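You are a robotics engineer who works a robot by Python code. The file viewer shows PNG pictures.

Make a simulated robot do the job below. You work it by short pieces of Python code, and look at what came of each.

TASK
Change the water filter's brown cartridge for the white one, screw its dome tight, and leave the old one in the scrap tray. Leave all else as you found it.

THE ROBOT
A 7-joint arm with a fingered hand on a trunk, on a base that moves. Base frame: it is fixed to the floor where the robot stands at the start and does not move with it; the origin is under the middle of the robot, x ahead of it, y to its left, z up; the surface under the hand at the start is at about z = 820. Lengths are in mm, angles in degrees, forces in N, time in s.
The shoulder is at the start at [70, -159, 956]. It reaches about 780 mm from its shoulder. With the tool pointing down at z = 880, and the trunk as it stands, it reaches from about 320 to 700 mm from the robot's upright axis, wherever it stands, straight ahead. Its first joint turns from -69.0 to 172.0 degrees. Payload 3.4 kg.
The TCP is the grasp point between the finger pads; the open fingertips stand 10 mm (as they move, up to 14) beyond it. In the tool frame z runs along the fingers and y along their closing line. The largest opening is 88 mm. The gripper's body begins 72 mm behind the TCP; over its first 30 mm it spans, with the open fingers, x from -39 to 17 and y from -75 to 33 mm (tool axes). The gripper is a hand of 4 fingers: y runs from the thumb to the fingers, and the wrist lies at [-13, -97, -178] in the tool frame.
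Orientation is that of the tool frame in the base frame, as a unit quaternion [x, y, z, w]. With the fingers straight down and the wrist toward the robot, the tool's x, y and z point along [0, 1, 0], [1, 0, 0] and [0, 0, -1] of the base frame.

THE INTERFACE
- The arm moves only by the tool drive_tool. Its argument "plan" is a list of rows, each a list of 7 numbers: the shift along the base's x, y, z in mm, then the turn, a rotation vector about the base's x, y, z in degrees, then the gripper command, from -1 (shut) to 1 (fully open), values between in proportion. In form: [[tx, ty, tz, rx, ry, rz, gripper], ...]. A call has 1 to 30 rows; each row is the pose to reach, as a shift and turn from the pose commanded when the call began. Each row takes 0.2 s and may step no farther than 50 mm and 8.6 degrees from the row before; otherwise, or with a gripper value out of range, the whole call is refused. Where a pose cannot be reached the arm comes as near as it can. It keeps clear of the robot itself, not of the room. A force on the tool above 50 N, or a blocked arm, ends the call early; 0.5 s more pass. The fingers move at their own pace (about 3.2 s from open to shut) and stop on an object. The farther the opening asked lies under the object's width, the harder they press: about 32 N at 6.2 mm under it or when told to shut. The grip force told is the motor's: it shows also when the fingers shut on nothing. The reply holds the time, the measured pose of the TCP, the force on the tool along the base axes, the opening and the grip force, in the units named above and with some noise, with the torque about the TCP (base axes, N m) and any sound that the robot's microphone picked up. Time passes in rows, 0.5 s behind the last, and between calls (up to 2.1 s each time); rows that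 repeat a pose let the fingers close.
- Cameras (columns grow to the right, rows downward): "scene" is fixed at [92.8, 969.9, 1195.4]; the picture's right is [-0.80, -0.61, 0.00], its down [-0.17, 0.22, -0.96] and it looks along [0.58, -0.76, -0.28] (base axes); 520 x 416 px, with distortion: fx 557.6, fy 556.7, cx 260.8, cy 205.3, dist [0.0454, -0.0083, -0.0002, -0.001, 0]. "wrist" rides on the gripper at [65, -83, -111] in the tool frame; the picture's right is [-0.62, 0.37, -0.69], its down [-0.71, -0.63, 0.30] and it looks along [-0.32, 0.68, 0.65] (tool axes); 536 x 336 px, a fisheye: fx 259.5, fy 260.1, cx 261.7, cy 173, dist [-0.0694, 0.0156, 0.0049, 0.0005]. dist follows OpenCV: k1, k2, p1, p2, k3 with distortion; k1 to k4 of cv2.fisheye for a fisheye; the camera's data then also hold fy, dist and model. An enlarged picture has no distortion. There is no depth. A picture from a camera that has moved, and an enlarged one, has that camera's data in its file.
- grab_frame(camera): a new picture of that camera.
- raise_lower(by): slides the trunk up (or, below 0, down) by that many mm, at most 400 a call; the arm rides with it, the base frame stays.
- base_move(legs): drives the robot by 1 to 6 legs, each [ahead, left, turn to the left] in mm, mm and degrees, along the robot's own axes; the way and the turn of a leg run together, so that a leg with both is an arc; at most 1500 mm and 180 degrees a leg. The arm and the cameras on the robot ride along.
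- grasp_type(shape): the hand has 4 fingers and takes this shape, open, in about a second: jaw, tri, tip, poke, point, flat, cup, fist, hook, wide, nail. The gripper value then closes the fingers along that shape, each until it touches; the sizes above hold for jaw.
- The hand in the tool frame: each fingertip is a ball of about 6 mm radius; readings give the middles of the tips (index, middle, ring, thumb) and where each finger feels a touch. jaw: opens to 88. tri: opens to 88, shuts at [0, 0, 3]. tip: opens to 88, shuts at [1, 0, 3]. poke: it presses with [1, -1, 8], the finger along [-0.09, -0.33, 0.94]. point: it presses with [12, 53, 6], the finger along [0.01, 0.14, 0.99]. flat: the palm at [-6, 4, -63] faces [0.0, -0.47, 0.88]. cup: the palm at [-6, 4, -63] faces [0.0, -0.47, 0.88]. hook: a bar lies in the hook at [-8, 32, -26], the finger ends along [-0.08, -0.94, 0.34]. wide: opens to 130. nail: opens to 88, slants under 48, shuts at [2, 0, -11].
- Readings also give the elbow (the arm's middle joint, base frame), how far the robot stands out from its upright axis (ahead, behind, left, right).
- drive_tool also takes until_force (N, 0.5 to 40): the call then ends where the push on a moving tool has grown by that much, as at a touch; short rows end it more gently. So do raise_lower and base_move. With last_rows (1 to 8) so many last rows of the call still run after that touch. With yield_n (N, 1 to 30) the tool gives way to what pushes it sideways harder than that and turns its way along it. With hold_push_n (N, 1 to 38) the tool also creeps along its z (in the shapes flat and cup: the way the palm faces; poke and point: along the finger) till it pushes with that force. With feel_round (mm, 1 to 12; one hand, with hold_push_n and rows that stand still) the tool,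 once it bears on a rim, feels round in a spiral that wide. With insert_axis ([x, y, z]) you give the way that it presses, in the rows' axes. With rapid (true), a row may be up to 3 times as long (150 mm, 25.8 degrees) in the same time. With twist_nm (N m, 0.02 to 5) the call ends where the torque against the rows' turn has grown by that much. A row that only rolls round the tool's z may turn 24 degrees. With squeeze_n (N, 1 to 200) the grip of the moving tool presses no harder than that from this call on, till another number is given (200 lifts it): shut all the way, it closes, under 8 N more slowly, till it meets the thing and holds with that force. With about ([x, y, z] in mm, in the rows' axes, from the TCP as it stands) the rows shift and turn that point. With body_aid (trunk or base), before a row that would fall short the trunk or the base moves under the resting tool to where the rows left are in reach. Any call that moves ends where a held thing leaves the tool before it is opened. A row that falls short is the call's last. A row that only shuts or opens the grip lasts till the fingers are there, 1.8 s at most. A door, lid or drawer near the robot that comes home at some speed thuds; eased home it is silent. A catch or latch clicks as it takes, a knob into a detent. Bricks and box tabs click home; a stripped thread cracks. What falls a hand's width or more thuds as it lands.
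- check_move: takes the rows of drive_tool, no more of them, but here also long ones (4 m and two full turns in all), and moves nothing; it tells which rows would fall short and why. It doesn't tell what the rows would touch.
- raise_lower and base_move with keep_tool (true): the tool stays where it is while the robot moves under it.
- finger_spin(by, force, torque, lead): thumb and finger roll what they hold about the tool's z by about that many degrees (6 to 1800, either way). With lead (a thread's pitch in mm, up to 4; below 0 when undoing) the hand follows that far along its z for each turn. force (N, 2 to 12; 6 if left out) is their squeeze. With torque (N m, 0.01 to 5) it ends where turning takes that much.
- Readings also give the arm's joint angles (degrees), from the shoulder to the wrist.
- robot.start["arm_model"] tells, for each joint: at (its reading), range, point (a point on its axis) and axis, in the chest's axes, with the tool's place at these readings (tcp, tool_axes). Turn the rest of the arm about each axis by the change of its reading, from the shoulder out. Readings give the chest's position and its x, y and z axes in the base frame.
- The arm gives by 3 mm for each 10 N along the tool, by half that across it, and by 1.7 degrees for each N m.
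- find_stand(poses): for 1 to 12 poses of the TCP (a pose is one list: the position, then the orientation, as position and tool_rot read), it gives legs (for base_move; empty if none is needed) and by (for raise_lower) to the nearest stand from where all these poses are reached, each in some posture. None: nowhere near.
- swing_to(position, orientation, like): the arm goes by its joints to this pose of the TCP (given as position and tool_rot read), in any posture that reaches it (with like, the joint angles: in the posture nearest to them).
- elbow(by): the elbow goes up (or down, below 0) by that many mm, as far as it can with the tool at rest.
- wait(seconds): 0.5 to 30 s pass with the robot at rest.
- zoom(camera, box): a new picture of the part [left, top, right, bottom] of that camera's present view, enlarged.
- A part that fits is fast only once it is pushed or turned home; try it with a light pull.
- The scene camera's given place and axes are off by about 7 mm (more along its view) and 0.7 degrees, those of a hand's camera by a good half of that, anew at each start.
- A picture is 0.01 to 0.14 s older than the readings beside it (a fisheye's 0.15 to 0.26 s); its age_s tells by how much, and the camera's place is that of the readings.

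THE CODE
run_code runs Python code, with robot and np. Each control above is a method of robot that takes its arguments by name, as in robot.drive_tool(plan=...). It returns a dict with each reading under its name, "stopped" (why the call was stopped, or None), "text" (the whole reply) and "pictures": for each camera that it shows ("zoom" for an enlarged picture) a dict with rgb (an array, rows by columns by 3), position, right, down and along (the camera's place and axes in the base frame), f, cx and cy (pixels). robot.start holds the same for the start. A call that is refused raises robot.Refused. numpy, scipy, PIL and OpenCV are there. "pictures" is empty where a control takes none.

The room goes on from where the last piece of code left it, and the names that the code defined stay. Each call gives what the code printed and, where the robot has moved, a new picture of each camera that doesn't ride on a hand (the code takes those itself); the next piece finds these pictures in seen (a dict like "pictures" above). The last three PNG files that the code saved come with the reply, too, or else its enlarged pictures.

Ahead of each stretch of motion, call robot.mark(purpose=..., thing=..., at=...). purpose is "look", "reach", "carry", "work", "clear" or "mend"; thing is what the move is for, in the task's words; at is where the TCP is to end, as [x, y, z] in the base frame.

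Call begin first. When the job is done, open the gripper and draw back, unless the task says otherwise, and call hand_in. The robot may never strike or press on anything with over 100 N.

Request:
begin()

```text
The code runs in /workdir/runs/start0.
time_s: 0.0
position: [585.2, -101.2, 1156.1]
tool_rot: [0.707, 0.707, 0.0, 0.001]
ft_force: [-0.7, -0.2, -0.5]
ft_torque: [0.0, 0.01, 0.03]
width: 87.9
gripper_force: 0.1
shape: jaw
fingertips: [[5.0, 48.7, 1.6], [-8.8, 49.5, 3.5], [-22.6, 49.5, 0.0], [-0.6, -50.5, 2.0]]
joint angles: [148.7, -4.4, 1.8, 32.2, -0.1, -79.4, 4.8]
elbow: [236.3, -136.9, 1177.5]
trunk travel left (down, up): [-578.0, 262.0]
robot x, y, heading: [0.8, 0.2, 0.0]
stands out: [649.0, 225.0, 222.0, 222.0]
chest position: [1.1, 0.3, 955.3]
chest axes: [[1.0, 0.0, -0.0007], [0.0, 1.0, 0.0007], [0.0007, -0.0007, 1.0]]
at 0 s; pictures: scene
```

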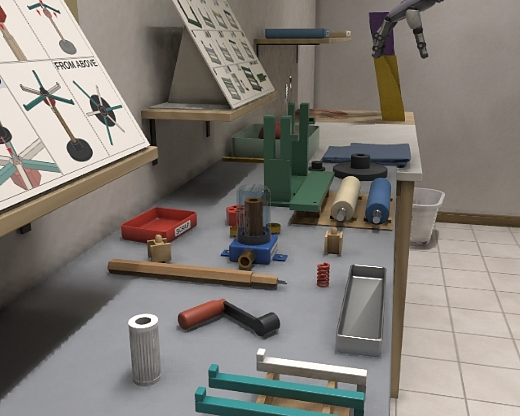

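```python
from PIL import Image
print({k:v for k,v in robot.start.items() if k not in('pictures',)})
def save(p,name,s=1):
    im=Image.fromarray(p['rgb'])
    if s!=1: im=im.resize((int(im.width*s),int(im.height*s)),Image.LANCZOS)
    im.save(name)
r=robot.zoom(camera='scene',box=[200,170,310,280]); z1=r['pictures']['zoom']; save(z1,'a.png'); print({k:v for k,v in z1.items() if k!='rgb'}, z1['rgb'].shape)
r=robot.grab_frame(camera='wrist'); w0=r['pictures']['wrist']; save(w0,'b.png',2); print({k:v for k,v in w0.items() if k!='rgb'})
r=robot.grab_frame(camera='scene'); s0=r['pictures']['scene']; save(s0,'c.png',2); print({k:v for k,v in s0.items() if k!='rgb'})
```

```text
{'stopped': None, 'text': 'time_s: 0.0\nposition: [585.2, -101.2, 1156.1]\ntool_rot: [0.707, 0.707, 0.0, 0.001]\nft_force: [-0.7, -0.2, -0.5]\nft_torque: [0.0, 0.01, 0.03]\nwidth: 87.9\ngripper_force: 0.1\nshape: jaw\nfingertips: [[5.0, 48.7, 1.6], [-8.8, 49.5, 3.5], [-22.6, 49.5, 0.0], [-0.6, -50.5, 2.0]]\njoint angles: [148.7, -4.4, 1.8, 32.2, -0.1, -79.4, 4.8]\nelbow: [236.3, -136.9, 1177.5]\ntrunk travel left (down, up): [-578.0, 262.0]\nrobot x, y, heading: [0.8, 0.2, 0.0]\nstands out: [649.0, 225.0, 222.0, 222.0]\nchest position: [1.1, 0.3, 955.3]\nchest axes: [[1.0, 0.0, -0.0007], [0.0, 1.0, 0.0007], [0.0007, -0.0007, 1.0]]', 'time_s': 0.0, 'position': [585.2, -101.2, 1156.1], 'tool_rot': [0.707, 0.707, 0.0, 0.001], 'ft_force': [-0.7, -0.2, -0.5], 'ft_torque': [0.0, 0.01, 0.03], 'width': 87.9, 'gripper_force': 0.1, 'shape': 'jaw', 'fingertips': [[5.0, 48.7, 1.6], [-8.8, 49.5, 3.5], [-22.6, 49.5, 0.0], [-0.6, -50.5, 2.0]], 'joint angles': [148.7, -4.4, 1.8, 32.2, -0.1, -79.4, 4.8], 'elbow': [236.3, -136.9, 1177.5], 'trunk travel left (down, up)': [-578.0, 262.0], 'robot x, y, heading': [0.8, 0.2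, 0.0], 'stands out': [649.0, 225.0, 222.0, 222.0], 'chest position': [1.1, 0.3, 955.3], 'chest axes': [[1.0, 0.0, -0.0007], [0.0, 1.0, 0.0007], [0.0007, -0.0007, 1.0]], 'arm_model': {'at': [148.71, -4.45, 1.82, 32.2, -0.07, -79.44, 4.83], 'range': [[-66.0, 170.0], [-23.0, 147.0], [-147.0, 147.0], [2.0, 144.0], [-164.0, 164.0], [-115.0, 115.0], [-172.0, 172.0]], 'point': [[69.4, -91.5, 0.4], [69.4, -158.2, 0.4], [112.8, -151.6, 71.9], [238.4, -135.4, 224.0], [309.1, -127.2, 291.0], [486.5, -110.8, 379.2], [519.6, -110.8, 335.3]], 'axis': [[0.0, -1.0, 0.0007], [0.8549, -0.0003, -0.5188], [0.5172, 0.0781, 0.8523], [-0.0674, 0.9965, -0.0504], [0.8923, 0.0828, 0.4437], [0.0669, -0.9964, 0.0515], [0.6024, -0.0009, -0.7982]], 'slides': [False, False, False, False, False, False, False], 'tcp': [583.5, -98.4, 201.4], 'tool_axes': [[0.0004, 1.0, -0.0008], [1.0, -0.0004, 0.0007], [0.0007, -0.0008, -1.0]]}}
{'position': array([  92.8,  969.9, 1195.4]), 'right': array([-0.7958, -0.6055,  0.    ]), 'down': array([-0.1694,  0.2226, -0.9601]), 'along': array([ 0.5813, -0.7641, -0.2797]), 'f': 2113.7, 'cx': 281.7, 'cy': 133.8, 'age_s': 0.043} (417, 520, 3)
{'position': array([ 501.7,  -34.7, 1267.1]), 'right': array([ 0.3691, -0.6202,  0.6922]), 'down': array([-0.6296, -0.7148, -0.3046]), 'along': array([ 0.6837, -0.3235, -0.6542]), 'f': 259.5, 'cx': 261.7, 'cy': 173.0, 'fy': 260.1, 'dist': array([-0.0694,  0.0156,  0.0049,  0.0005]), 'model': 'fisheye', 'age_s': 0.197}
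{'position': array([  92.8,  969.9, 1195.4]), 'right': array([-0.7958, -0.6055,  0.    ]), 'down': array([-0.1694,  0.2226, -0.9601]), 'along': array([ 0.5813, -0.7641, -0.2797]), 'f': 557.6, 'cx': 260.8, 'cy': 205.3, 'fy': 556.7, 'dist': array([ 0.0454, -0.0083, -0.0002, -0.001 ,  0.    ]), 'model': 'radial', 'age_s': 0.043}
at 0 s; pictures: a.png, b.png, c.png
```

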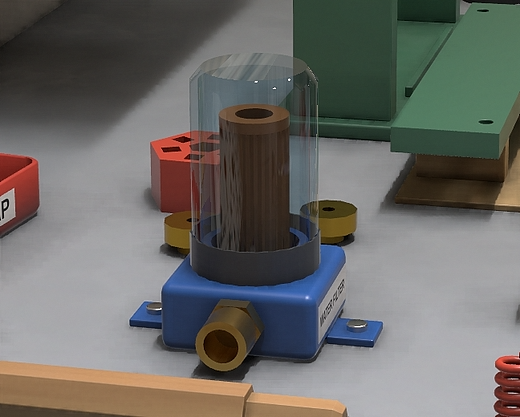

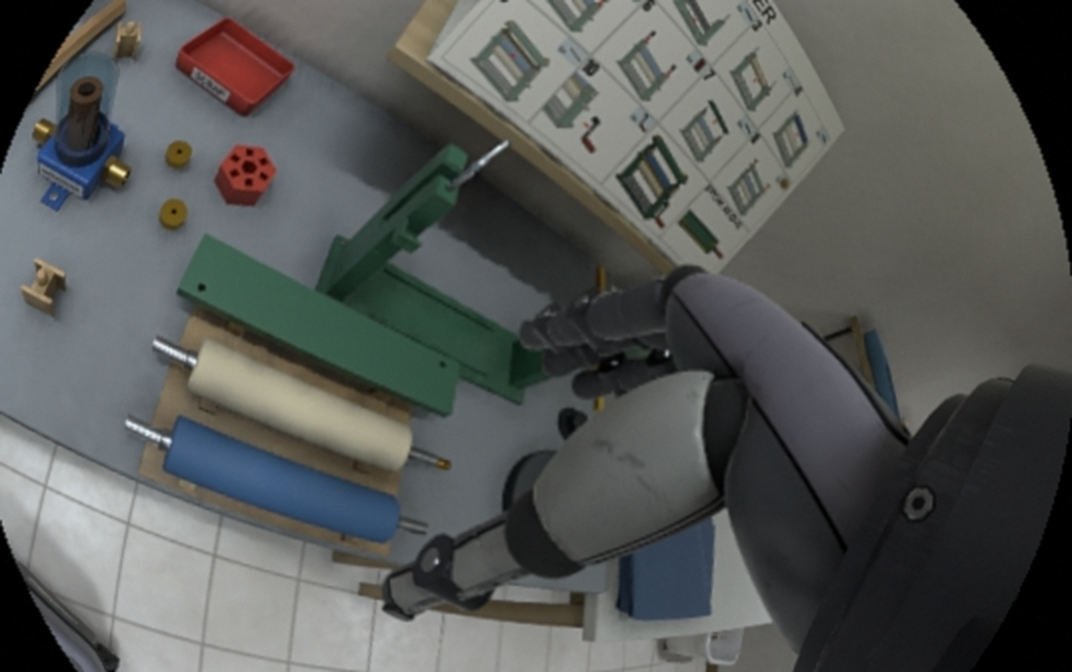

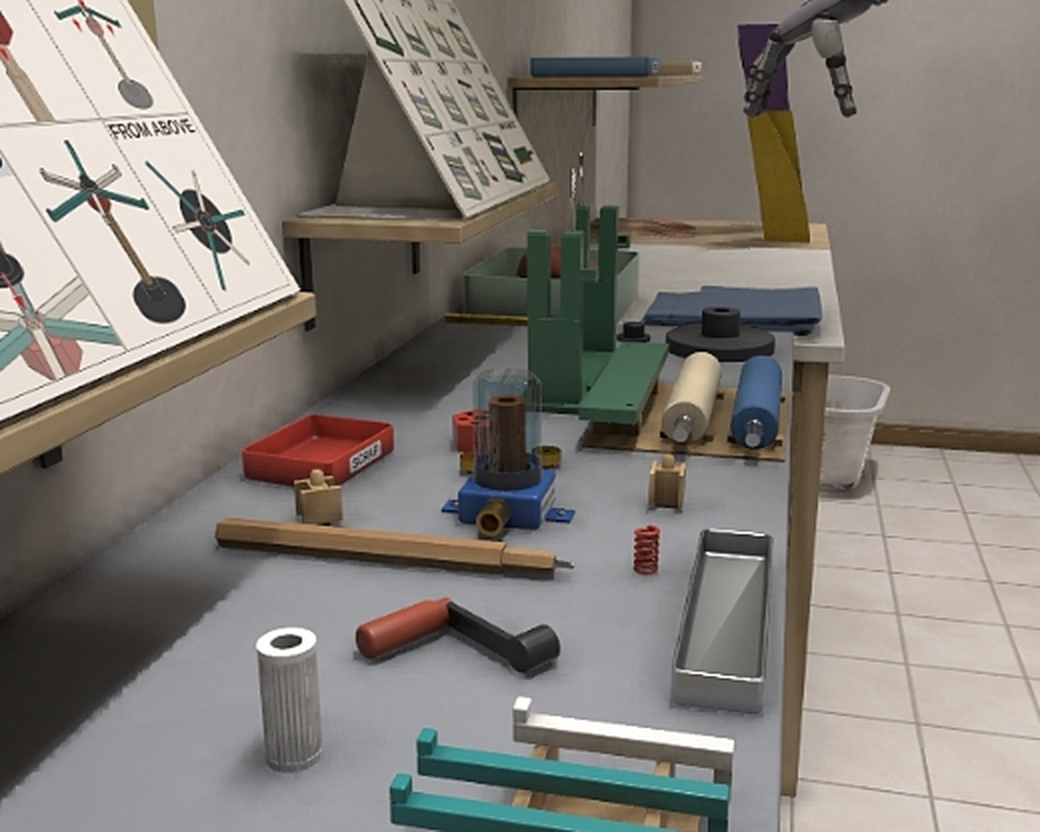

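```python
import cv2
from scipy.spatial.transform import Rotation as R
def ray(p,u,v):
    x=(u-p['cx'])/p['f']; y=(v-p['cy'])/p.get('fy',p['f'])
    if 'dist' in p:
        K=np.array([[p['f'],0,p['cx']],[0,p.get('fy',p['f']),p['cy']],[0,0,1]])
        pt=np.array([[[u,v]]],float)
        if p.get('model')=='fisheye':
            x,y=cv2.fisheye.undistortPoints(pt,K,np.array(p['dist'],float))[0,0]
        else:
            x,y=cv2.undistortPoints(pt,K,np.array(p['dist'],float))[0,0]
    d=x*np.array(p['right'])+y*np.array(p['down'])+np.array(p['along'])
    return np.array(p['position'],float), d/np.linalg.norm(d)
def onz(p,u,v,z):
    o,d=ray(p,u,v); return o+d*(z-o[2])/d[2]
def proj(p,X):
    X=np.atleast_2d(np.array(X,float))-p['position']
    M=np.array([p['right'],p['down'],p['along']])
    c=X@np.linalg.inv(M)
    x=c[:,0]/c[:,2]; y=c[:,1]/c[:,2]
    if 'dist' in p:
        k=p['dist']
        if p.get('model')=='fisheye':
            r=np.hypot(c[:,0],c[:,1]); th=np.arctan2(r,c[:,2])
            td=th*(1+k[0]*th**2+k[1]*th**4+k[2]*th**6+k[3]*th**8)
            x=c[:,0]/r*td; y=c[:,1]/r*td
        else:
            r2=x*x+y*y; s=1+k[0]*r2+k[1]*r2**2+k[4]*r2**3
            x,y=x*s+2*k[2]*x*y+k[3]*(r2+2*x*x), y*s+k[2]*(r2+2*y*y)+2*k[3]*x*y
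    return np.c_[x*p['f']+p['cx'], y*p.get('fy',p['f'])+p['cy']]
def tri(*obs):
    A=np.zeros((3,3));b=np.zeros(3);rs=[]
    for p,u,v in obs:
        o,d=ray(p,u,v);P=np.eye(3)-np.outer(d,d);A+=P;b+=P@o;rs.append((o,P))
    X=np.linalg.solve(A,b)
    return X,[np.linalg.norm(P@(X-o)) for o,P in rs]
def zm(cam,box,name,s=2):
    p=robot.zoom(camera=cam,box=box)['pictures']['zoom']; save(p,name,s); return p
zf=zm('scene',[205,180,305,275],'a.png')
zw=zm('scene',[100,305,190,392],'b.png')
zwf=zm('wrist',[0,10,130,120],'c.png')
for p in (zf,zw,zwf): print({k:v for k,v in p.items() if k!='rgb'}, p['rgb'].shape)
```

```text
{'position': array([  92.8,  969.9, 1195.4]), 'right': array([-0.7958, -0.6055,  0.    ]), 'down': array([-0.1694,  0.2226, -0.9601]), 'along': array([ 0.5813, -0.7641, -0.2797]), 'f': 2447.6, 'cx': 285.4, 'cy': 111.0, 'age_s': 0.043} (417, 520, 3)
{'position': array([  92.8,  969.9, 1195.4]), 'right': array([-0.7958, -0.6055,  0.    ]), 'down': array([-0.1694,  0.2226, -0.9601]), 'along': array([ 0.5813, -0.7641, -0.2797]), 'f': 2686.2, 'cx': 814.2, 'cy': -478.8, 'age_s': 0.043} (417, 520, 3)
{'position': array([ 501.7,  -34.7, 1267.1]), 'right': array([ 0.3691, -0.6202,  0.6922]), 'down': array([-0.6296, -0.7148, -0.3046]), 'along': array([ 0.6837, -0.3235, -0.6542]), 'f': 280.4, 'cx': 601.1, 'cy': 601.1, 'age_s': 0.197} (536, 536, 3)
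at 0 s; pictures: a.png, b.png, c.png
```

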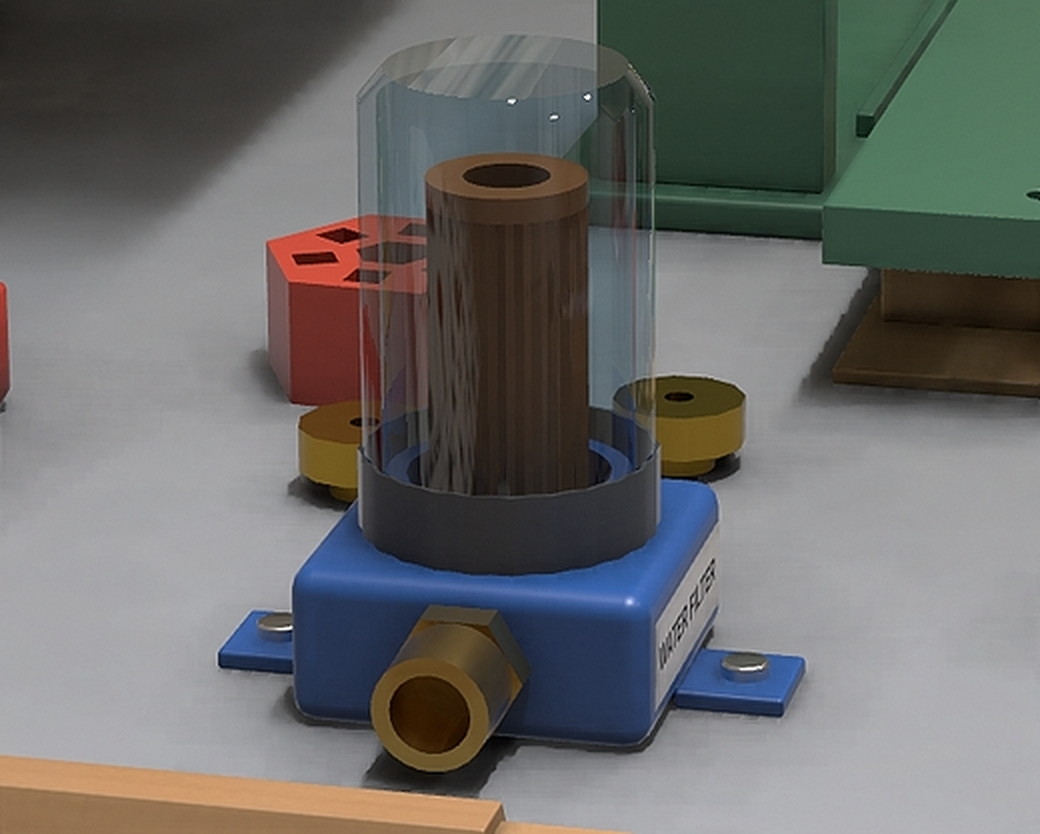

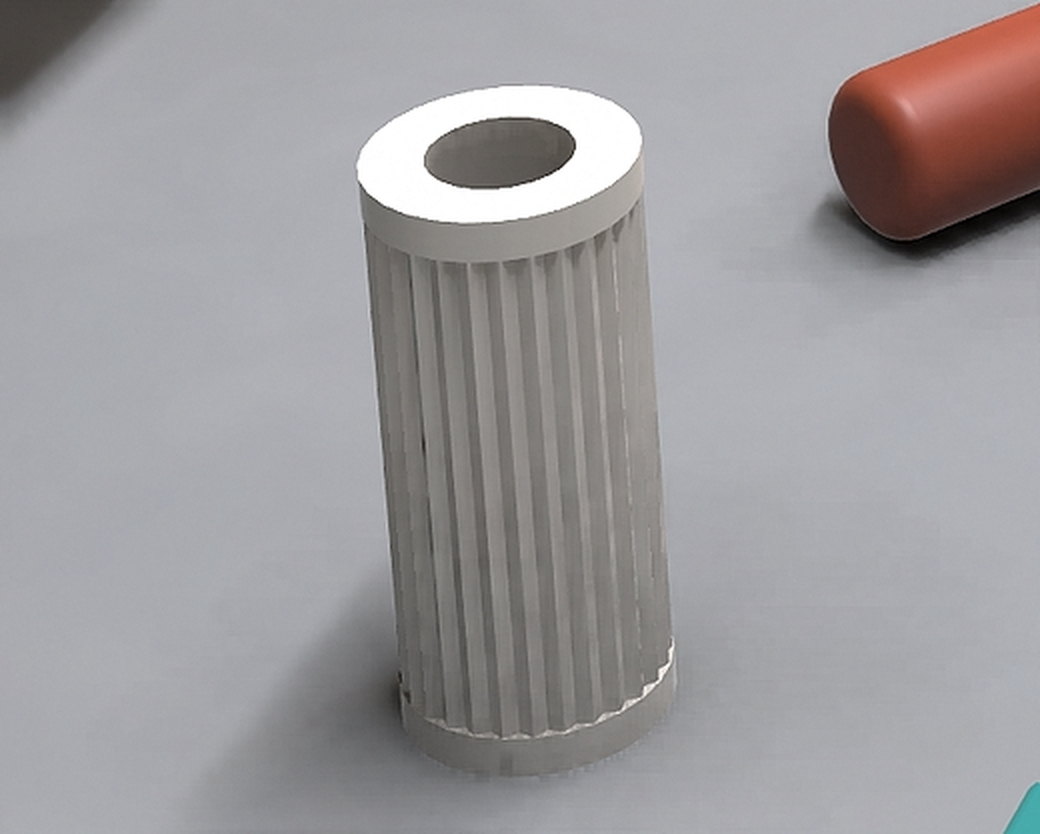

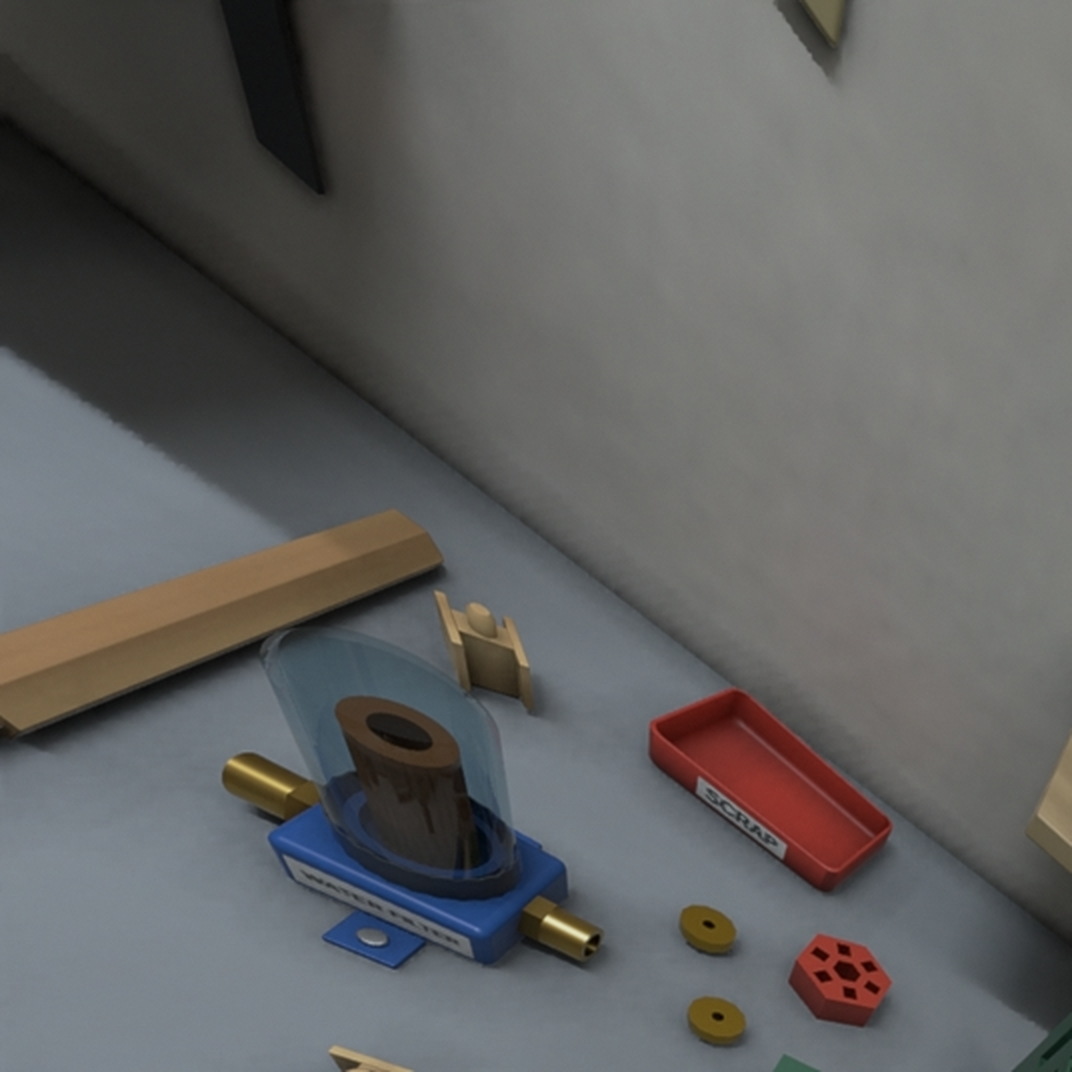

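```python
np.set_printoptions(precision=1,suppress=True)
def h(u,v,s=2): return ((u+0.5)/s-0.5,(v+0.5)/s-0.5)
print('brown top',tri((zf,*h(506,175)),(zwf,*h(399,731))))
print('screw',tri((zf,*h(744,662)),(zwf,*h(372,937))))
print('yellow1',tri((zf,*h(679,397)),(zwf,*h(717,1017))))
print('yellow2',tri((zf,*h(364,423)),(zwf,*h(709,924))))
print('red hex',tri((zf,*h(388,253)),(zwf,*h(847,971))))
for n,(u,v),z in [('base corner FL',(295,715),820),('base corner FR',(650,748),820),('tab',(783,716),820),('tab2',(219,668),820)]:
    print(n,onz(zf,*h(u,v),z))
print('white bottom front',onz(zw,*h(530,775),820), 'L',onz(zw,*h(402,722),820),'R',onz(zw,*h(677,690),820))
for n,(u,v),z in [('tray a',(243,474),820),('tray b',(335,488),820),('tray c',(394,448),820),('rod l',(218,547),820),('rod r',(574,572),820),('spring',(646,570),820),('wood1',(667,508),820),('wood2',(320,520),820),('crank l',(370,655),820),('crank r',(540,668),820),('steel a',(672,708),820),('steel b',(762,712),820),('steel c',(772,560),820),('edge',(781,790),820),('edge',(793,360),820),('wall',(0,620),820),('wall',(400,350),820),('green',(580,415),820),('board',(581,447),820),('board',(783,460),820),('white bar',(515,735),850),('teal',(420,770),850)]:
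    print(n,onz(s0,*h(u,v),z))
```

```text
brown top (array([663.5, 242.1, 936.3]), [np.float64(0.9757844622655341), np.float64(0.9757844622652732)])
screw (array([620.3, 223.6, 839.5]), [np.float64(2.7971872806095894), np.float64(2.797187280609604)])
yellow1 (array([706. , 126.5, 852. ]), [np.float64(1.7877277686770767), np.float64(1.787727768677025)])
yellow2 (array([751.8, 180.8, 850.8]), [np.float64(1.1663615033744361), np.float64(1.1663615033743617)])
red hex (array([796. , 116.7, 866. ]), [np.float64(0.06478104351742091), np.float64(0.06478104351731379)])
base corner FL [700.5 264.1 820. ]
base corner FR [632.5 234.4 820. ]
tab [621.1 204.3 820. ]
tab2 [730.1 253.8 820. ]
white bottom front [532.  607.7 820. ] L [552.6 609.7 820. ] R [531.2 585.  820. ]
tray a [959.1 294.4 820. ]
tray b [855.6 267.3 820. ]
tray c [896.7 141.7 820. ]
rod l [828.4 427.5 820. ]
rod r [559.3 287.8 820. ]
spring [515.3 249.3 820. ]
wood1 [571.6 118.9 820. ]
wood2 [805.2 333.6 820. ]
crank l [593.3 484.2 820. ]
crank r [489.8 428.2 820. ]
steel a [394.4 418.1 820. ]
steel b [347.7 388.  820. ]
steel c [443.3 169.2 820. ]
edge [304.3 455.1 820. ]
edge [ 723.6 -496.8  820. ]
wall [845.5 606.9 820. ]
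wall [1213.1 -204.1  820. ]
green [808.1 -84.1 820. ]
board [737.9  16.6 820. ]
board [545.5 -75.1 820. ]
white bar [425.3 539.2 850. ]
teal [445.1 595.1 850. ]
at 0 s; pictures: none, as the robot has not moved
```

```python
print('shelf R corner',tri((s0,*h(462,222)),(w0,*h(396,48))))
print('shelf L corner',tri((s0,*h(315,294)),(zwf,*h(835,42))))
print('green top',tri((s0,*h(572,232)),(w0,*h(440,195))))
print('green top',tri((s0,*h(538,232)),(w0,*h(452,158))))
zt=zm('scene',[110,195,210,275],'a.png')
zh=zm('scene',[355,0,445,72],'b.png')
zt2=zm('wrist',[80,0,160,70],'c.png')
```

```text
shelf R corner (array([ 840.8,   83.5, 1055.6]), [np.float64(6.276462656633381), np.float64(6.27646265663337)])
shelf L corner (array([ 855.9,  298.1, 1091. ]), [np.float64(76.39060254573583), np.float64(76.39060254573589)])
green top (array([ 783. ,  -33.1, 1039.4]), [np.float64(5.65652682437308), np.float64(5.656526824373003)])
green top (array([ 819.2,  -17.6, 1039.3]), [np.float64(3.93132867513962), np.float64(3.931328675139514)])
at 0 s; pictures: a.png, b.png, c.png
```

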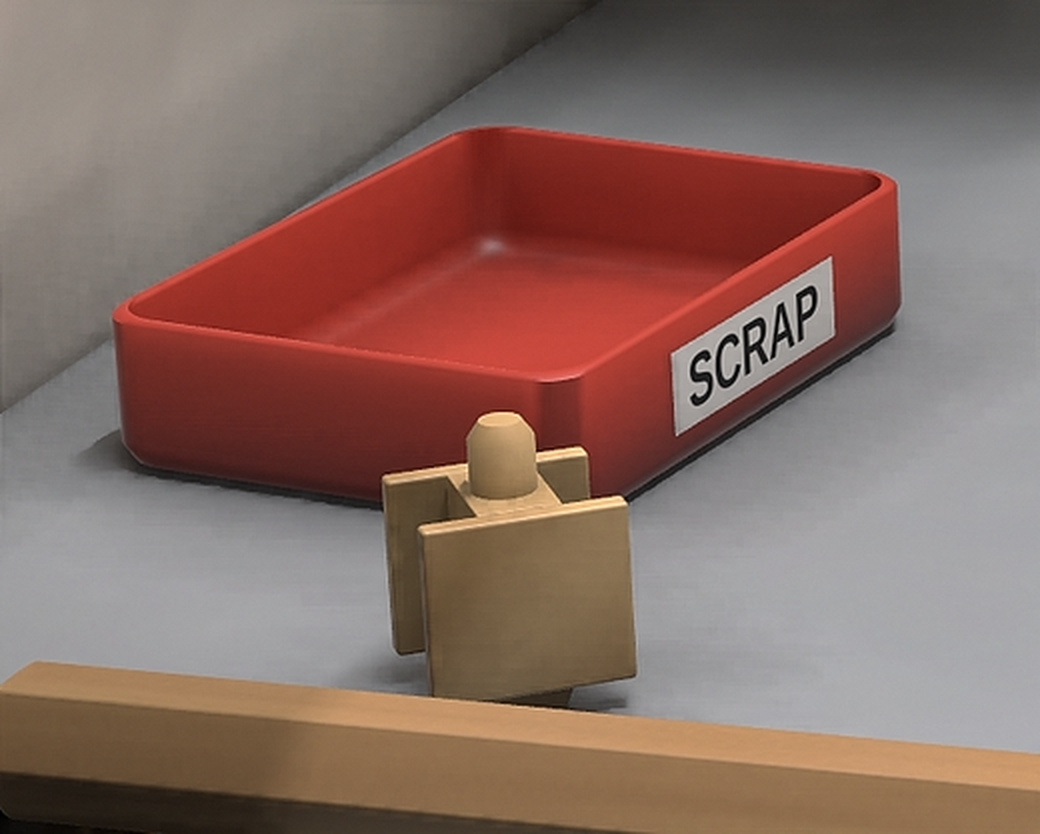

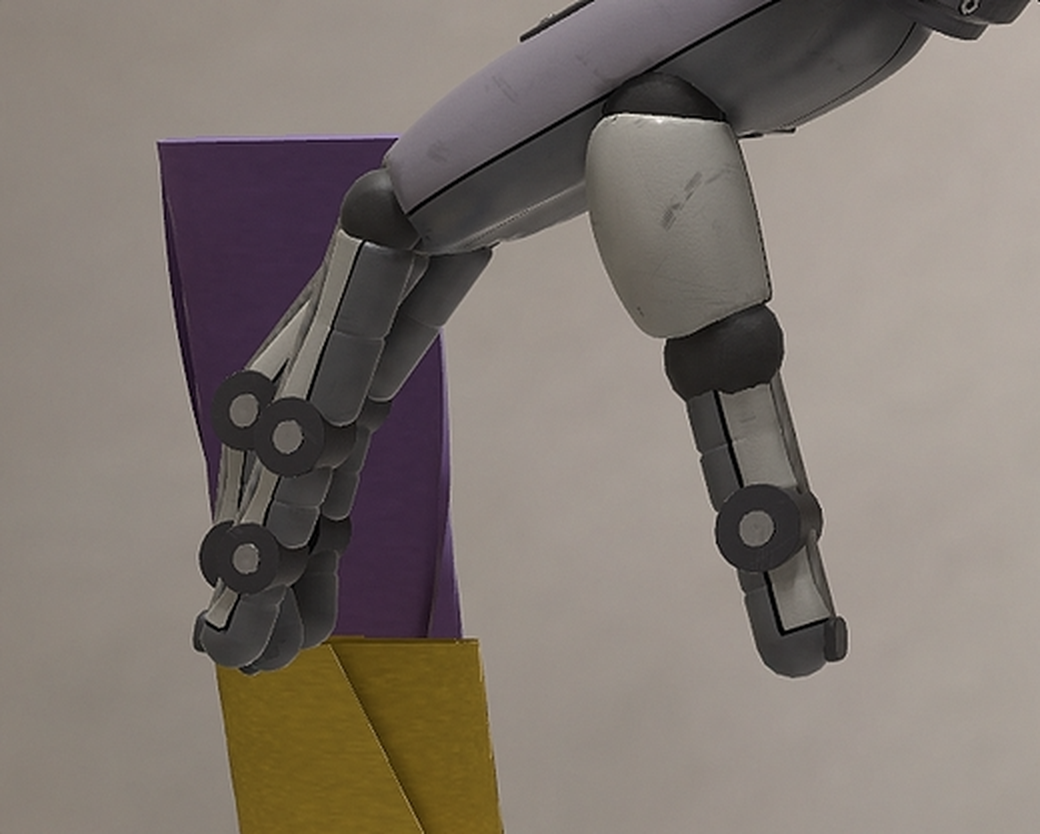

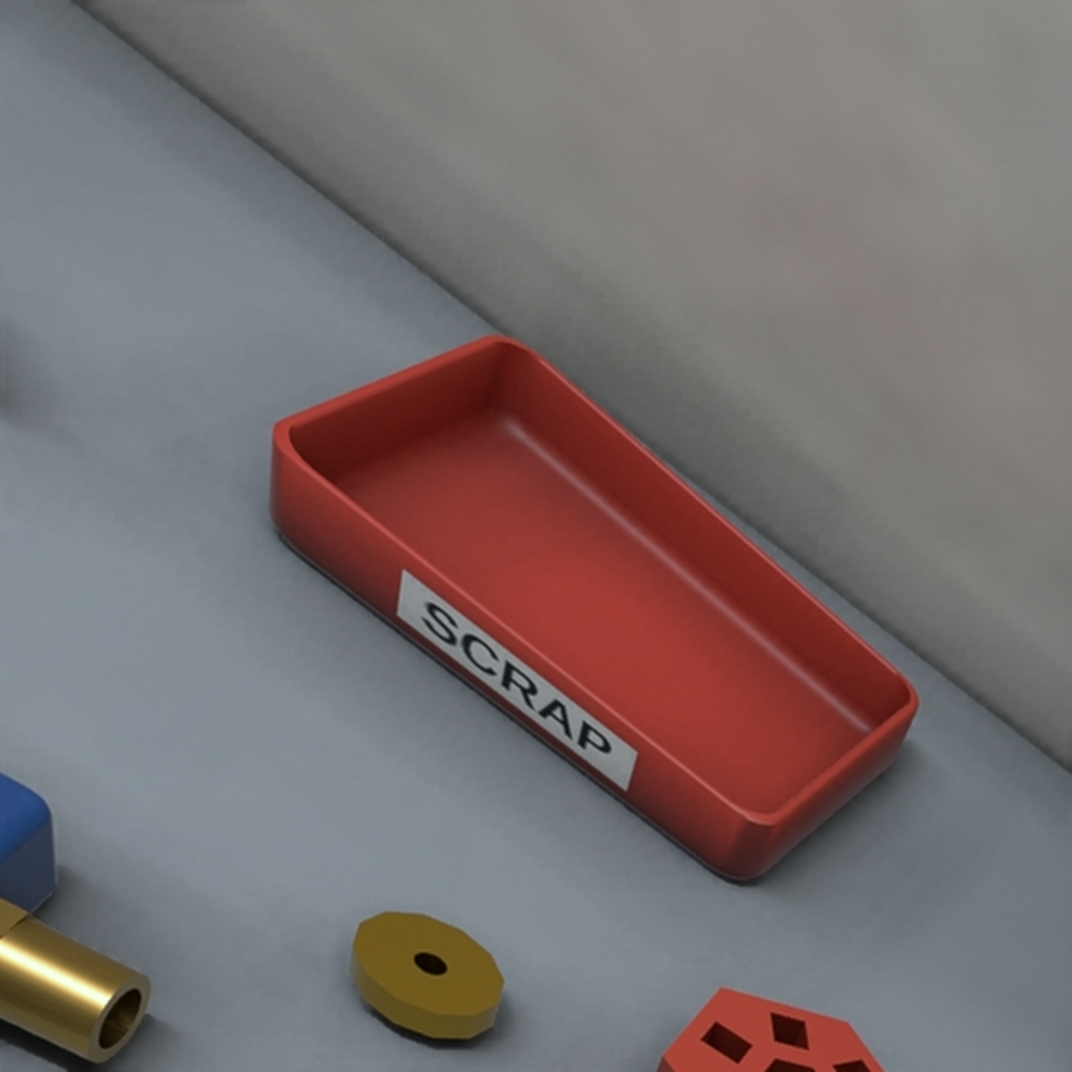

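```python
st=robot.start
def tips(r): return np.array(r['position'])+R.from_quat(r['tool_rot']).apply(np.array(r['fingertips']))
T=tips(st); print(T)
print((proj(zh,T)+.5)*2)
print((proj(w0,T)+.5)*2)
for n,a,b in [('FL',(562,378),(280,430)),('BL',(120,312),(505,338)),('BR',(485,128),(914,702)),('FR',(890,178),(760,818)),('lab TL',(671,354),(403,570)),('lab BL',(676,436),(398,615)),('lab TR',(832,256),(637,752)),('lab BR',(835,335),(628,790))]:
    print(n,tri((zt,*h(*a)),(zt2,*h(*b))))
am=st['arm_model']
Q0=np.array(am['at']);RG=np.array(am['range']);PT=np.array(am['point']);AX=np.array(am['axis']);AX/=np.linalg.norm(AX,axis=1)[:,None]
TCP0=np.array(am['tcp']);TA=np.array(am['tool_axes']).T
def fk(q):
    Rm=np.eye(3);t=np.zeros(3);pts=[];axs=[]
    for i in range(7):
        pts.append(Rm@PT[i]+t);axs.append(Rm@AX[i])
        Ri=R.from_rotvec(AX[i]*np.radians(q[i]-Q0[i])).as_matrix()
        t=Rm@(PT[i]-Ri@PT[i])+t;Rm=Rm@Ri
    return Rm@TCP0+t,Rm@TA,np.array(pts),np.array(axs)
print(fk(np.zeros(7)))
```

```text
[[ 633.9  -96.2 1154.6]
 [ 634.7 -110.  1152.7]
 [ 634.7 -123.8 1156.2]
 [ 534.7 -101.8 1154. ]]
[[133.1 729.6]
 [164.3 738.2]
 [200.7 715.7]
 [684.3 744.8]]
[[549.8 332.9]
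 [569.5 360.4]
 [598.  383.7]
 [428.1 589.9]]
FL (array([824.9, 302.4, 862.3]), [np.float64(0.7401308844904816), np.float64(0.740130884490188)])
BL (array([911. , 328. , 861.9]), [np.float64(1.9352625511231292), np.float64(1.935262551122887)])
BR (array([941.8, 210. , 863.1]), [np.float64(2.690637801110813), np.float64(2.690637801110814)])
FR (array([854.7, 186.3, 864.7]), [np.float64(0.47548100368520907), np.float64(0.4754810036854244)])
lab TL (array([828.7, 271.1, 856.6]), [np.float64(0.5460157187654227), np.float64(0.5460157187655357)])
lab BL (array([828.7, 271.1, 841.1]), [np.float64(0.19121053662465923), np.float64(0.1912105366248185)])
lab TR (array([843.2, 214.6, 858.2]), [np.float64(0.4304535982670695), np.float64(0.4304535982672069)])
lab BR (array([843.6, 214.5, 842.5]), [np.float64(0.048867147212937875), np.float64(0.04886714721300135)])
(array([  40.2, -146.2, -771.9]), array([[ 0. ,  0.8, -0.6],
       [ 1. , -0. , -0. ],
       [-0. , -0.6, -0.8]]), array([[  69.4,  -91.5,    0.4],
       [  69.4, -158.2,    0.5],
       [  69.4, -158.2,  -83.4],
       [  41.1, -158.4, -279.3],
       [  69.7, -158.4, -372.8],
       [  69.8, -158.6, -571.6],
       [  69.8, -158.6, -626.5]]), array([[ 0., -1.,  0.],
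       [-1.,  0., -0.],
       [ 0., -0., -1.],
       [ 0.,  1., -0.],
       [ 0., -0., -1.],
       [-0., -1.,  0.],
       [ 0., -0., -1.]]))
at 0 s; pictures: none, as the robot has not moved
```

```python
from PIL import ImageDraw
def mark_img(p,pts,name,s=2,col=(0,255,0)):
    im=Image.fromarray(p['rgb']);im=im.resize((im.width*s,im.height*s),Image.LANCZOS);d=ImageDraw.Draw(im)
    for u,v in (proj(p,pts)+.5)*s-.5: d.ellipse([u-1.5,v-1.5,u+1.5,v+1.5],fill=col)
    im.save(name)
zth=zm('wrist',[180,260,250,320],'a.png'); mark_img(zth,T,'a.png')
zfi=zm('wrist',[250,145,320,210],'b.png'); mark_img(zfi,T,'b.png')
print((proj(zth,T)+.5)*2,(proj(zfi,T)+.5)*2, zth['f'],zfi['f'])
```

```text
[[ 1380.1 -1208.9]
 [ 1502.2 -1038.8]
 [ 1682.   -893.4]
 [  560.    546.8]] [[ 367.3  361.3]
 [ 514.8  566.9]
 [ 732.2  742.7]
 [-624.1 2483.5]] 1600.9 1935.1
at 0 s; pictures: a.png, b.png
```

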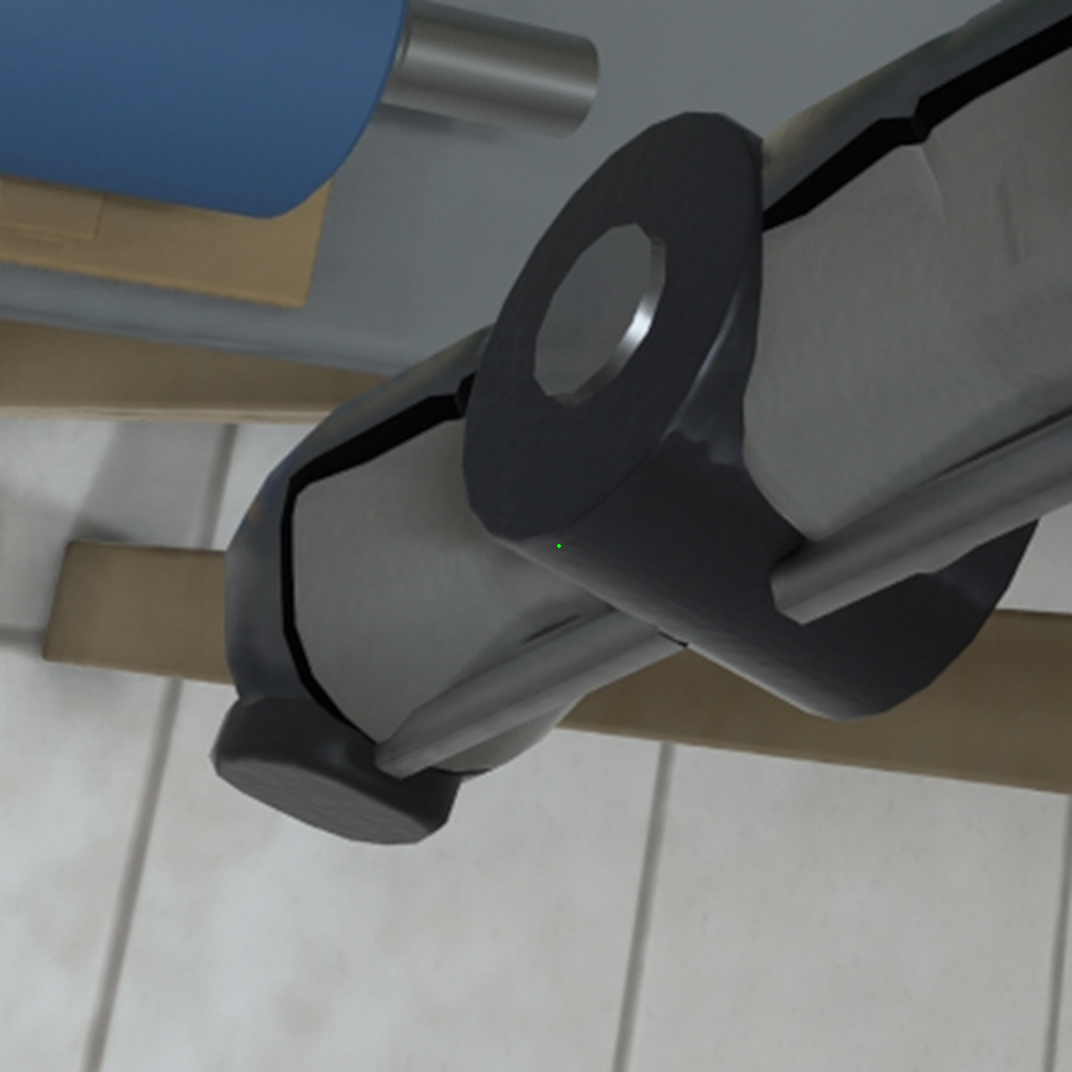

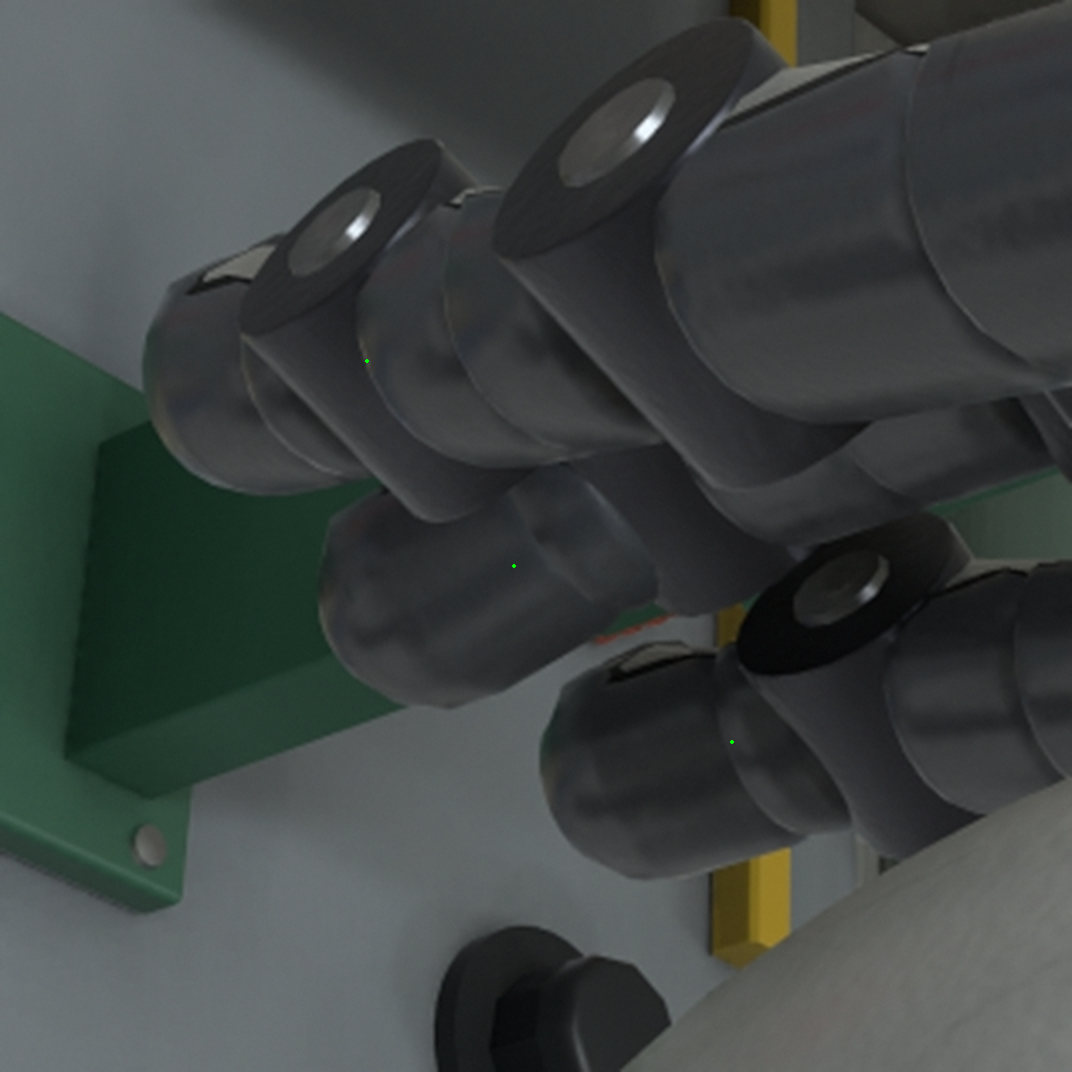

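```python
from scipy.optimize import least_squares
def isscene(p): return np.allclose(p['position'],s0['position'],atol=0.5)
CAL=np.zeros(12)
def cor(p,c=None):
    c=CAL if c is None else c
    k=c[:6] if isscene(p) else c[6:12]
    M=np.array([p['right'],p['down'],p['along']]).T
    U,_,Vt=np.linalg.svd(M);M=U@Vt
    M2=M@R.from_rotvec(np.radians(k[:3])).as_matrix()
    q=dict(p);q['position']=np.array(p['position'])+M@k[3:6];q['right'],q['down'],q['along']=M2.T
    return q
# observations: (pic, (u,v), name or fixed point, sigma mm)
OBS=[]
def ob(p,uv,X,s=1.0): OBS.append((p,h(*uv),X,s))
ob(zh,(238,637),T[0],1.2);ob(zh,(797,645),T[3],1.2)
ob(zfi,(265,372),T[0],1.2);ob(zfi,(438,590),T[1],1.2);ob(zfi,(655,762),T[2],1.2);ob(zth,(385,610),T[3],1.5)
for n,a,b in [('brown',(506,175),(399,731)),('screw',(744,662),(372,937)),('y1',(679,397),(717,1017)),('y2',(364,423),(709,924)),('hex',(388,253),(847,971))]:
    ob(zf,a,n,.6);ob(zwf,b,n,1.)
for n,a,b in [('labTL',(671,354),(403,570)),('labBL',(676,436),(398,615)),('labTR',(832,256),(637,752)),('labBR',(835,335),(628,790))]:
    ob(zt,a,n,.6);ob(zt2,b,n,.8)
def bundle(extra=None):
    global CAL,PTS
    names=sorted({o[2] for o in OBS if isinstance(o[2],str)})
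    X0=[tri(*[(cor(o[0]),*o[1]) for o in OBS if isinstance(o[2],str) and o[2]==n])[0] for n in names]
    sig=np.array([.7,.7,.7,6,6,9,.4,.4,.4,3.5,3.5,5])
    def f(x):
        P=dict(zip(names,x[12:].reshape(-1,3)));res=list(x[:12]/sig)
        for p,uv,X,s in OBS:
            X=P[X] if isinstance(X,str) else X
            q=cor(p,x[:12]);o,d=ray(q,*uv);e=np.cross(d,X-o);res+=list(e/s)
        if extra: res+=extra(P)
        return np.array(res)
    s=least_squares(f,np.r_[CAL,np.ravel(X0)])
    CAL=s.x[:12];PTS=dict(zip(names,s.x[12:].reshape(-1,3)))
    sd=np.sqrt(np.diag(np.linalg.inv(s.jac.T@s.jac)))
    print('cal',np.round(CAL,2).tolist(),'cost',s.cost);print('sd',np.round(sd[:12],2).tolist())
    for i,n in enumerate(names): print(n,PTS[n],sd[12+3*i:15+3*i])
    return s
s=bundle()
S=cor(s0);W=cor(w0)
print('shelf R corner',tri((S,*h(462,222)),(W,*h(396,48))))
print('green top',tri((S,*h(572,232)),(W,*h(440,195))))
for n,a,b in [('FL',(562,378),(280,430)),('BL',(120,312),(505,338)),('BR',(485,128),(914,702)),('FR',(890,178),(760,818))]:
    print(n,tri((cor(zt),*h(*a)),(cor(zt2),*h(*b))))
for n,(u,v),z in [('white',(293,757),820),('rod l',(218,547),820),('rod r',(574,572),820),('spring',(646,570),820),('wood1',(667,508),820),('wood2',(320,520),820),('crank l',(370,655),820),('crank r',(540,668),820),('steel a',(672,708),820),('steel b',(762,712),820),('steel c',(772,560),820),('edge',(781,790),820),('edge',(793,360),820),('wall',(0,620),820),('wall',(400,350),820),('board',(581,447),820),('board',(783,460),820),('white bar',(515,735),850),('teal',(420,770),850),('shelfL',(315,294),1045),('shelfL',(0,432),1045),('shelfR back',(284,222),1045)]:
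    print(n,onz(S,*h(u,v),z))
```

```text
cal [-0.63, -0.64, 0.03, -3.98, 1.45, 3.46, 0.19, 0.11, -0.18, 4.06, -0.16, 2.99] cost 3.5035623218789604
sd [0.27, 0.26, 0.32, 5.08, 5.25, 7.87, 0.32, 0.34, 0.29, 1.18, 1.18, 2.34]
brown [674.6 250.8 923.2] [2.5 3.1 2.7]
hex [814.5 121.  848.7] [3.  2.8 3.2]
labBL [844.1 279.1 826.3] [3.6 3.4 3.8]
labBR [860.7 221.2 826.5] [3.6 3.2 3.7]
labTL [844.  279.2 842.2] [3.5 3.4 3.7]
labTR [860.3 221.4 842.6] [3.5 3.1 3.6]
screw [630.8 230.6 824.8] [2.7 3.3 3.1]
y1 [721.  131.1 834.9] [2.6 2.8 3. ]
y2 [766.9 186.9 834.5] [3.  3.  3.3]
shelf R corner (array([ 862.2,   86.7, 1042.1]), [np.float64(3.1825456406052286), np.float64(3.182545640605563)])
green top (array([ 807.9,  -36.3, 1022.2]), [np.float64(4.367748855767962), np.float64(4.367748855768054)])
FL (array([839.3, 311.1, 848.6]), [np.float64(1.2197756107288442), np.float64(1.2197756107287847)])
BL (array([927.3, 337. , 848.3]), [np.float64(0.6489943031405384), np.float64(0.6489943031407936)])
BR (array([962. , 216.6, 847.3]), [np.float64(1.1993845536581096), np.float64(1.1993845536581258)])
FR (array([872.9, 192.4, 848.6]), [np.float64(0.09393056736173827), np.float64(0.09393056736137029)])
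white [541.  614.1 820. ]
rod l [816.2 454.9 820. ]
rod r [555.7 317.3 820. ]
spring [513.2 280.1 820. ]
wood1 [567.1 157.7 820. ]
wood2 [793. 365. 820.]
crank l [589.3 505.7 820. ]
crank r [488.7 450.3 820. ]
steel a [396.  439.2 820. ]
steel b [350.7 409.5 820. ]
steel c [443.7 202.9 820. ]
edge [308.2 473.4 820. ]
edge [ 708.5 -408.6  820. ]
wall [834.7 627.6 820. ]
wall [1172.8 -130.3  820. ]
board [725.7  64.8 820. ]
board [541.5 -24.5 820. ]
white bar [425.5 556.7 850. ]
teal [444.8 611.  850. ]
shelfL [ 686.8  449.5 1045. ]
shelfL [ 557.   744.8 1045. ]
shelfR back [1009.3  200.5 1045. ]
at 0 s; pictures: none, as the robot has not moved
```

```python
zb=zm('wrist',[0,190,200,336],'a.png')
th=np.radians(24.4);U=np.array([np.cos(th),np.sin(th),0]);V=np.array([-np.sin(th),np.cos(th),0]);Z=np.array([0,0,1.])
RD=np.array([[0,1,0],[1,0,0],[0,0,-1.]])
def rot(yaw): return R.from_euler('z',yaw,degrees=True).as_matrix()@RD
def quat(yaw): return R.from_matrix(rot(yaw)).as_quat().tolist()
F=np.array([674.6,250.8,0])
for yaws in ([24],[ -20,24,100],[-40,24,120],[0,60,140]):
    poses=[[674.6,250.8,925]+quat(y) for y in yaws]+[[890,265,885]+quat(24),[541,614,885]+quat(60),[674.6,250.8,1030]+quat(24)]
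    r=robot.find_stand(poses=poses);print(yaws,r['text'] if r else r)
```

```text
[24] legs: [[300.0, 300.0, 0.0]]
by: 200.0
[-20, 24, 100] legs: [[300.0, 300.0, 0.0]]
by: 200.0
[-40, 24, 120] legs: [[300.0, 300.0, 0.0]]
by: 200.0
[0, 60, 140] legs: [[300.0, 300.0, 0.0]]
by: 200.0
at 0 s; pictures: scene, a.png
```

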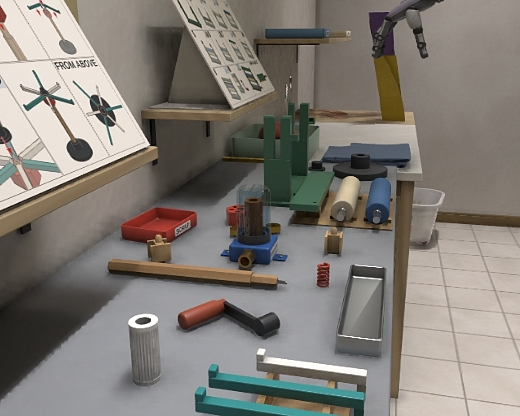

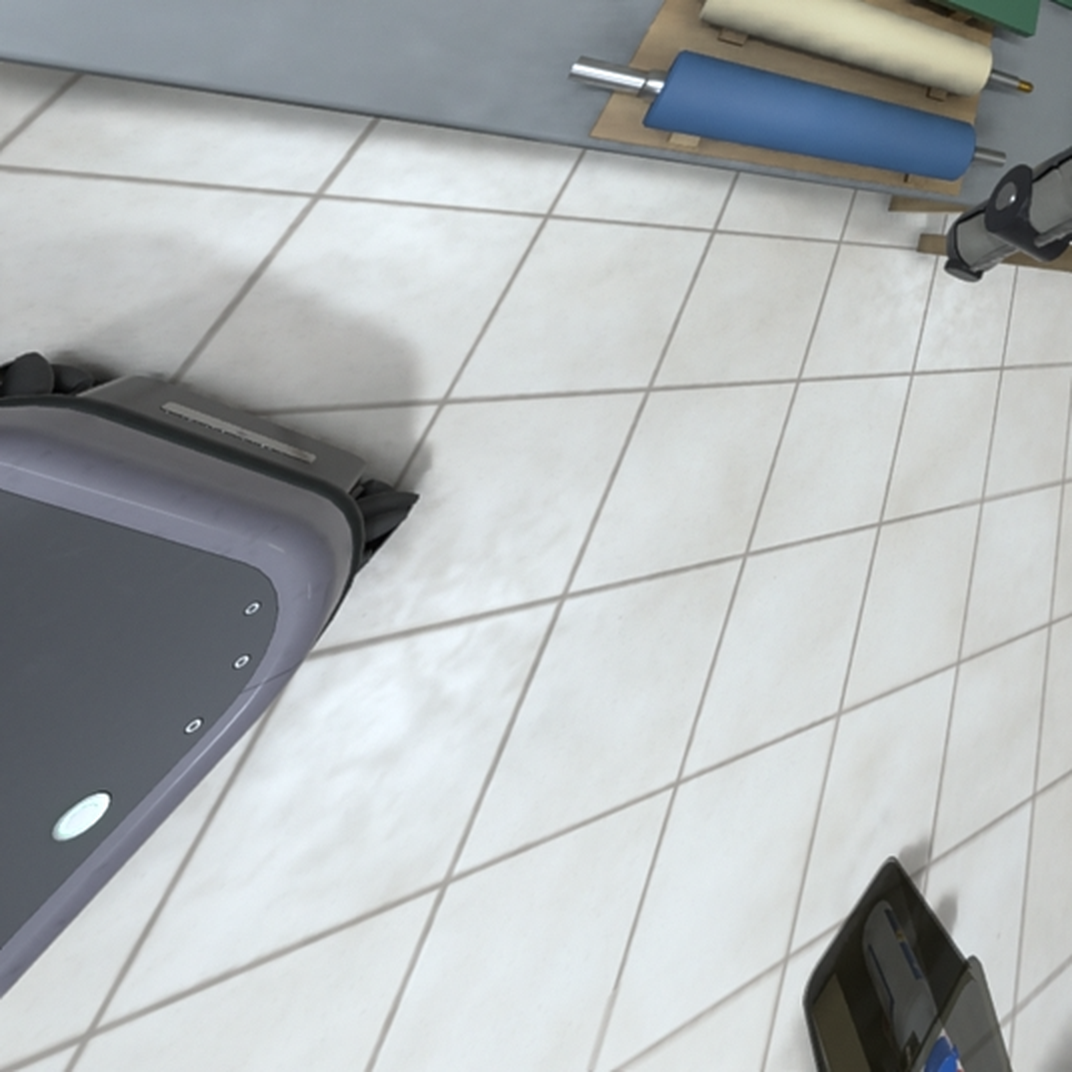

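```python
def circ(c,z,r,n=90):
    a=np.linspace(0,2*np.pi,n,endpoint=False);return np.c_[c[0]+r*np.cos(a),c[1]+r*np.sin(a),np.full(n,z)]
def axis_fit(p,uv,c):
    # closest approach of a ray to the vertical axis through c: (signed distance, z)
    o,d=ray(cor(p),*h(*uv));t=np.dot(np.array(c[:2])-o[:2],d[:2])/np.dot(d[:2],d[:2]);X=o+t*d
    n=np.array([d[1],-d[0]])/np.linalg.norm(d[:2])
    return round(float(np.dot(X[:2]-c[:2],n)),1),round(float(X[2]),1)
def front_z(p,uv,c,r,sgn=-1):
    o,d=ray(cor(p),*h(*uv));e=o[:2]-np.array(c[:2]);a=d[:2]@d[:2];b=e@d[:2];cc=e@e-r*r
    t=(-b+sgn*np.sqrt(b*b-a*cc))/a;return round(float(o[2]+t*d[2]),1)
for n,uv in [('domeL',(357,100)),('domeR',(656,100)),('topL',(382,66)),('topR',(630,66)),('colL',(358,447)),('colR',(662,447)),('colLb',(360,525)),('colRb',(660,525)),('brL',(425,178)),('brR',(588,175)),('holeL',(463,175)),('holeR',(550,175)),('neckL',(388,465)),('neckR',(630,465)),('neckiL',(406,465)),('neckiR',(612,465))]:
    print(n,axis_fit(zf,uv,F))
print('collar bottom',front_z(zf,(510,575),F,30.5),'collar top',front_z(zf,(510,495),F,30.5),'top',front_z(zf,(506,97),F,24.5),front_z(zf,(506,34),F,24.5,1))
Wc=(onz(cor(zw),*h(402,722),820)+onz(cor(zw),*h(677,690),820))/2;print(Wc)
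for n,uv in [('L',(357,170)),('R',(642,138)),('c',(500,153)),('hl',(424,162)),('hr',(576,145))]: print(n,axis_fit(zw,uv,Wc))
mark_img(cor(zf),np.r_[circ(F,945,24.5),circ(F,939,29.5),circ(F,867,30.5),circ(F,850,30.5),circ(F,923,16)],'a.png')
mark_img(cor(zw),np.r_[circ(Wc,820,16),circ(Wc,896,16)],'b.png')
```

```text
domeL (-28.9, 938.9)
domeR (29.5, 938.5)
topL (-23.9, 945.7)
topR (24.4, 945.3)
colL (-29.9, 867.2)
colR (30.8, 866.7)
colLb (-29.7, 850.7)
colRb (30.4, 850.1)
brL (-15.8, 922.8)
brR (16.2, 923.1)
holeL (-8.4, 923.3)
holeR (8.7, 923.1)
neckL (-23.9, 863.2)
neckR (24.4, 862.8)
neckiL (-20.4, 863.2)
neckiR (20.8, 862.8)
collar bottom 851.0 collar top 867.6 top 945.8 945.3
[539.7 614.2 820. ]
L (-16.0, 893.2)
R (16.0, 893.2)
c (-0.0, 893.1)
hl (-8.6, 893.1)
hr (8.5, 893.1)
at 0 s; pictures: a.png, b.png
```

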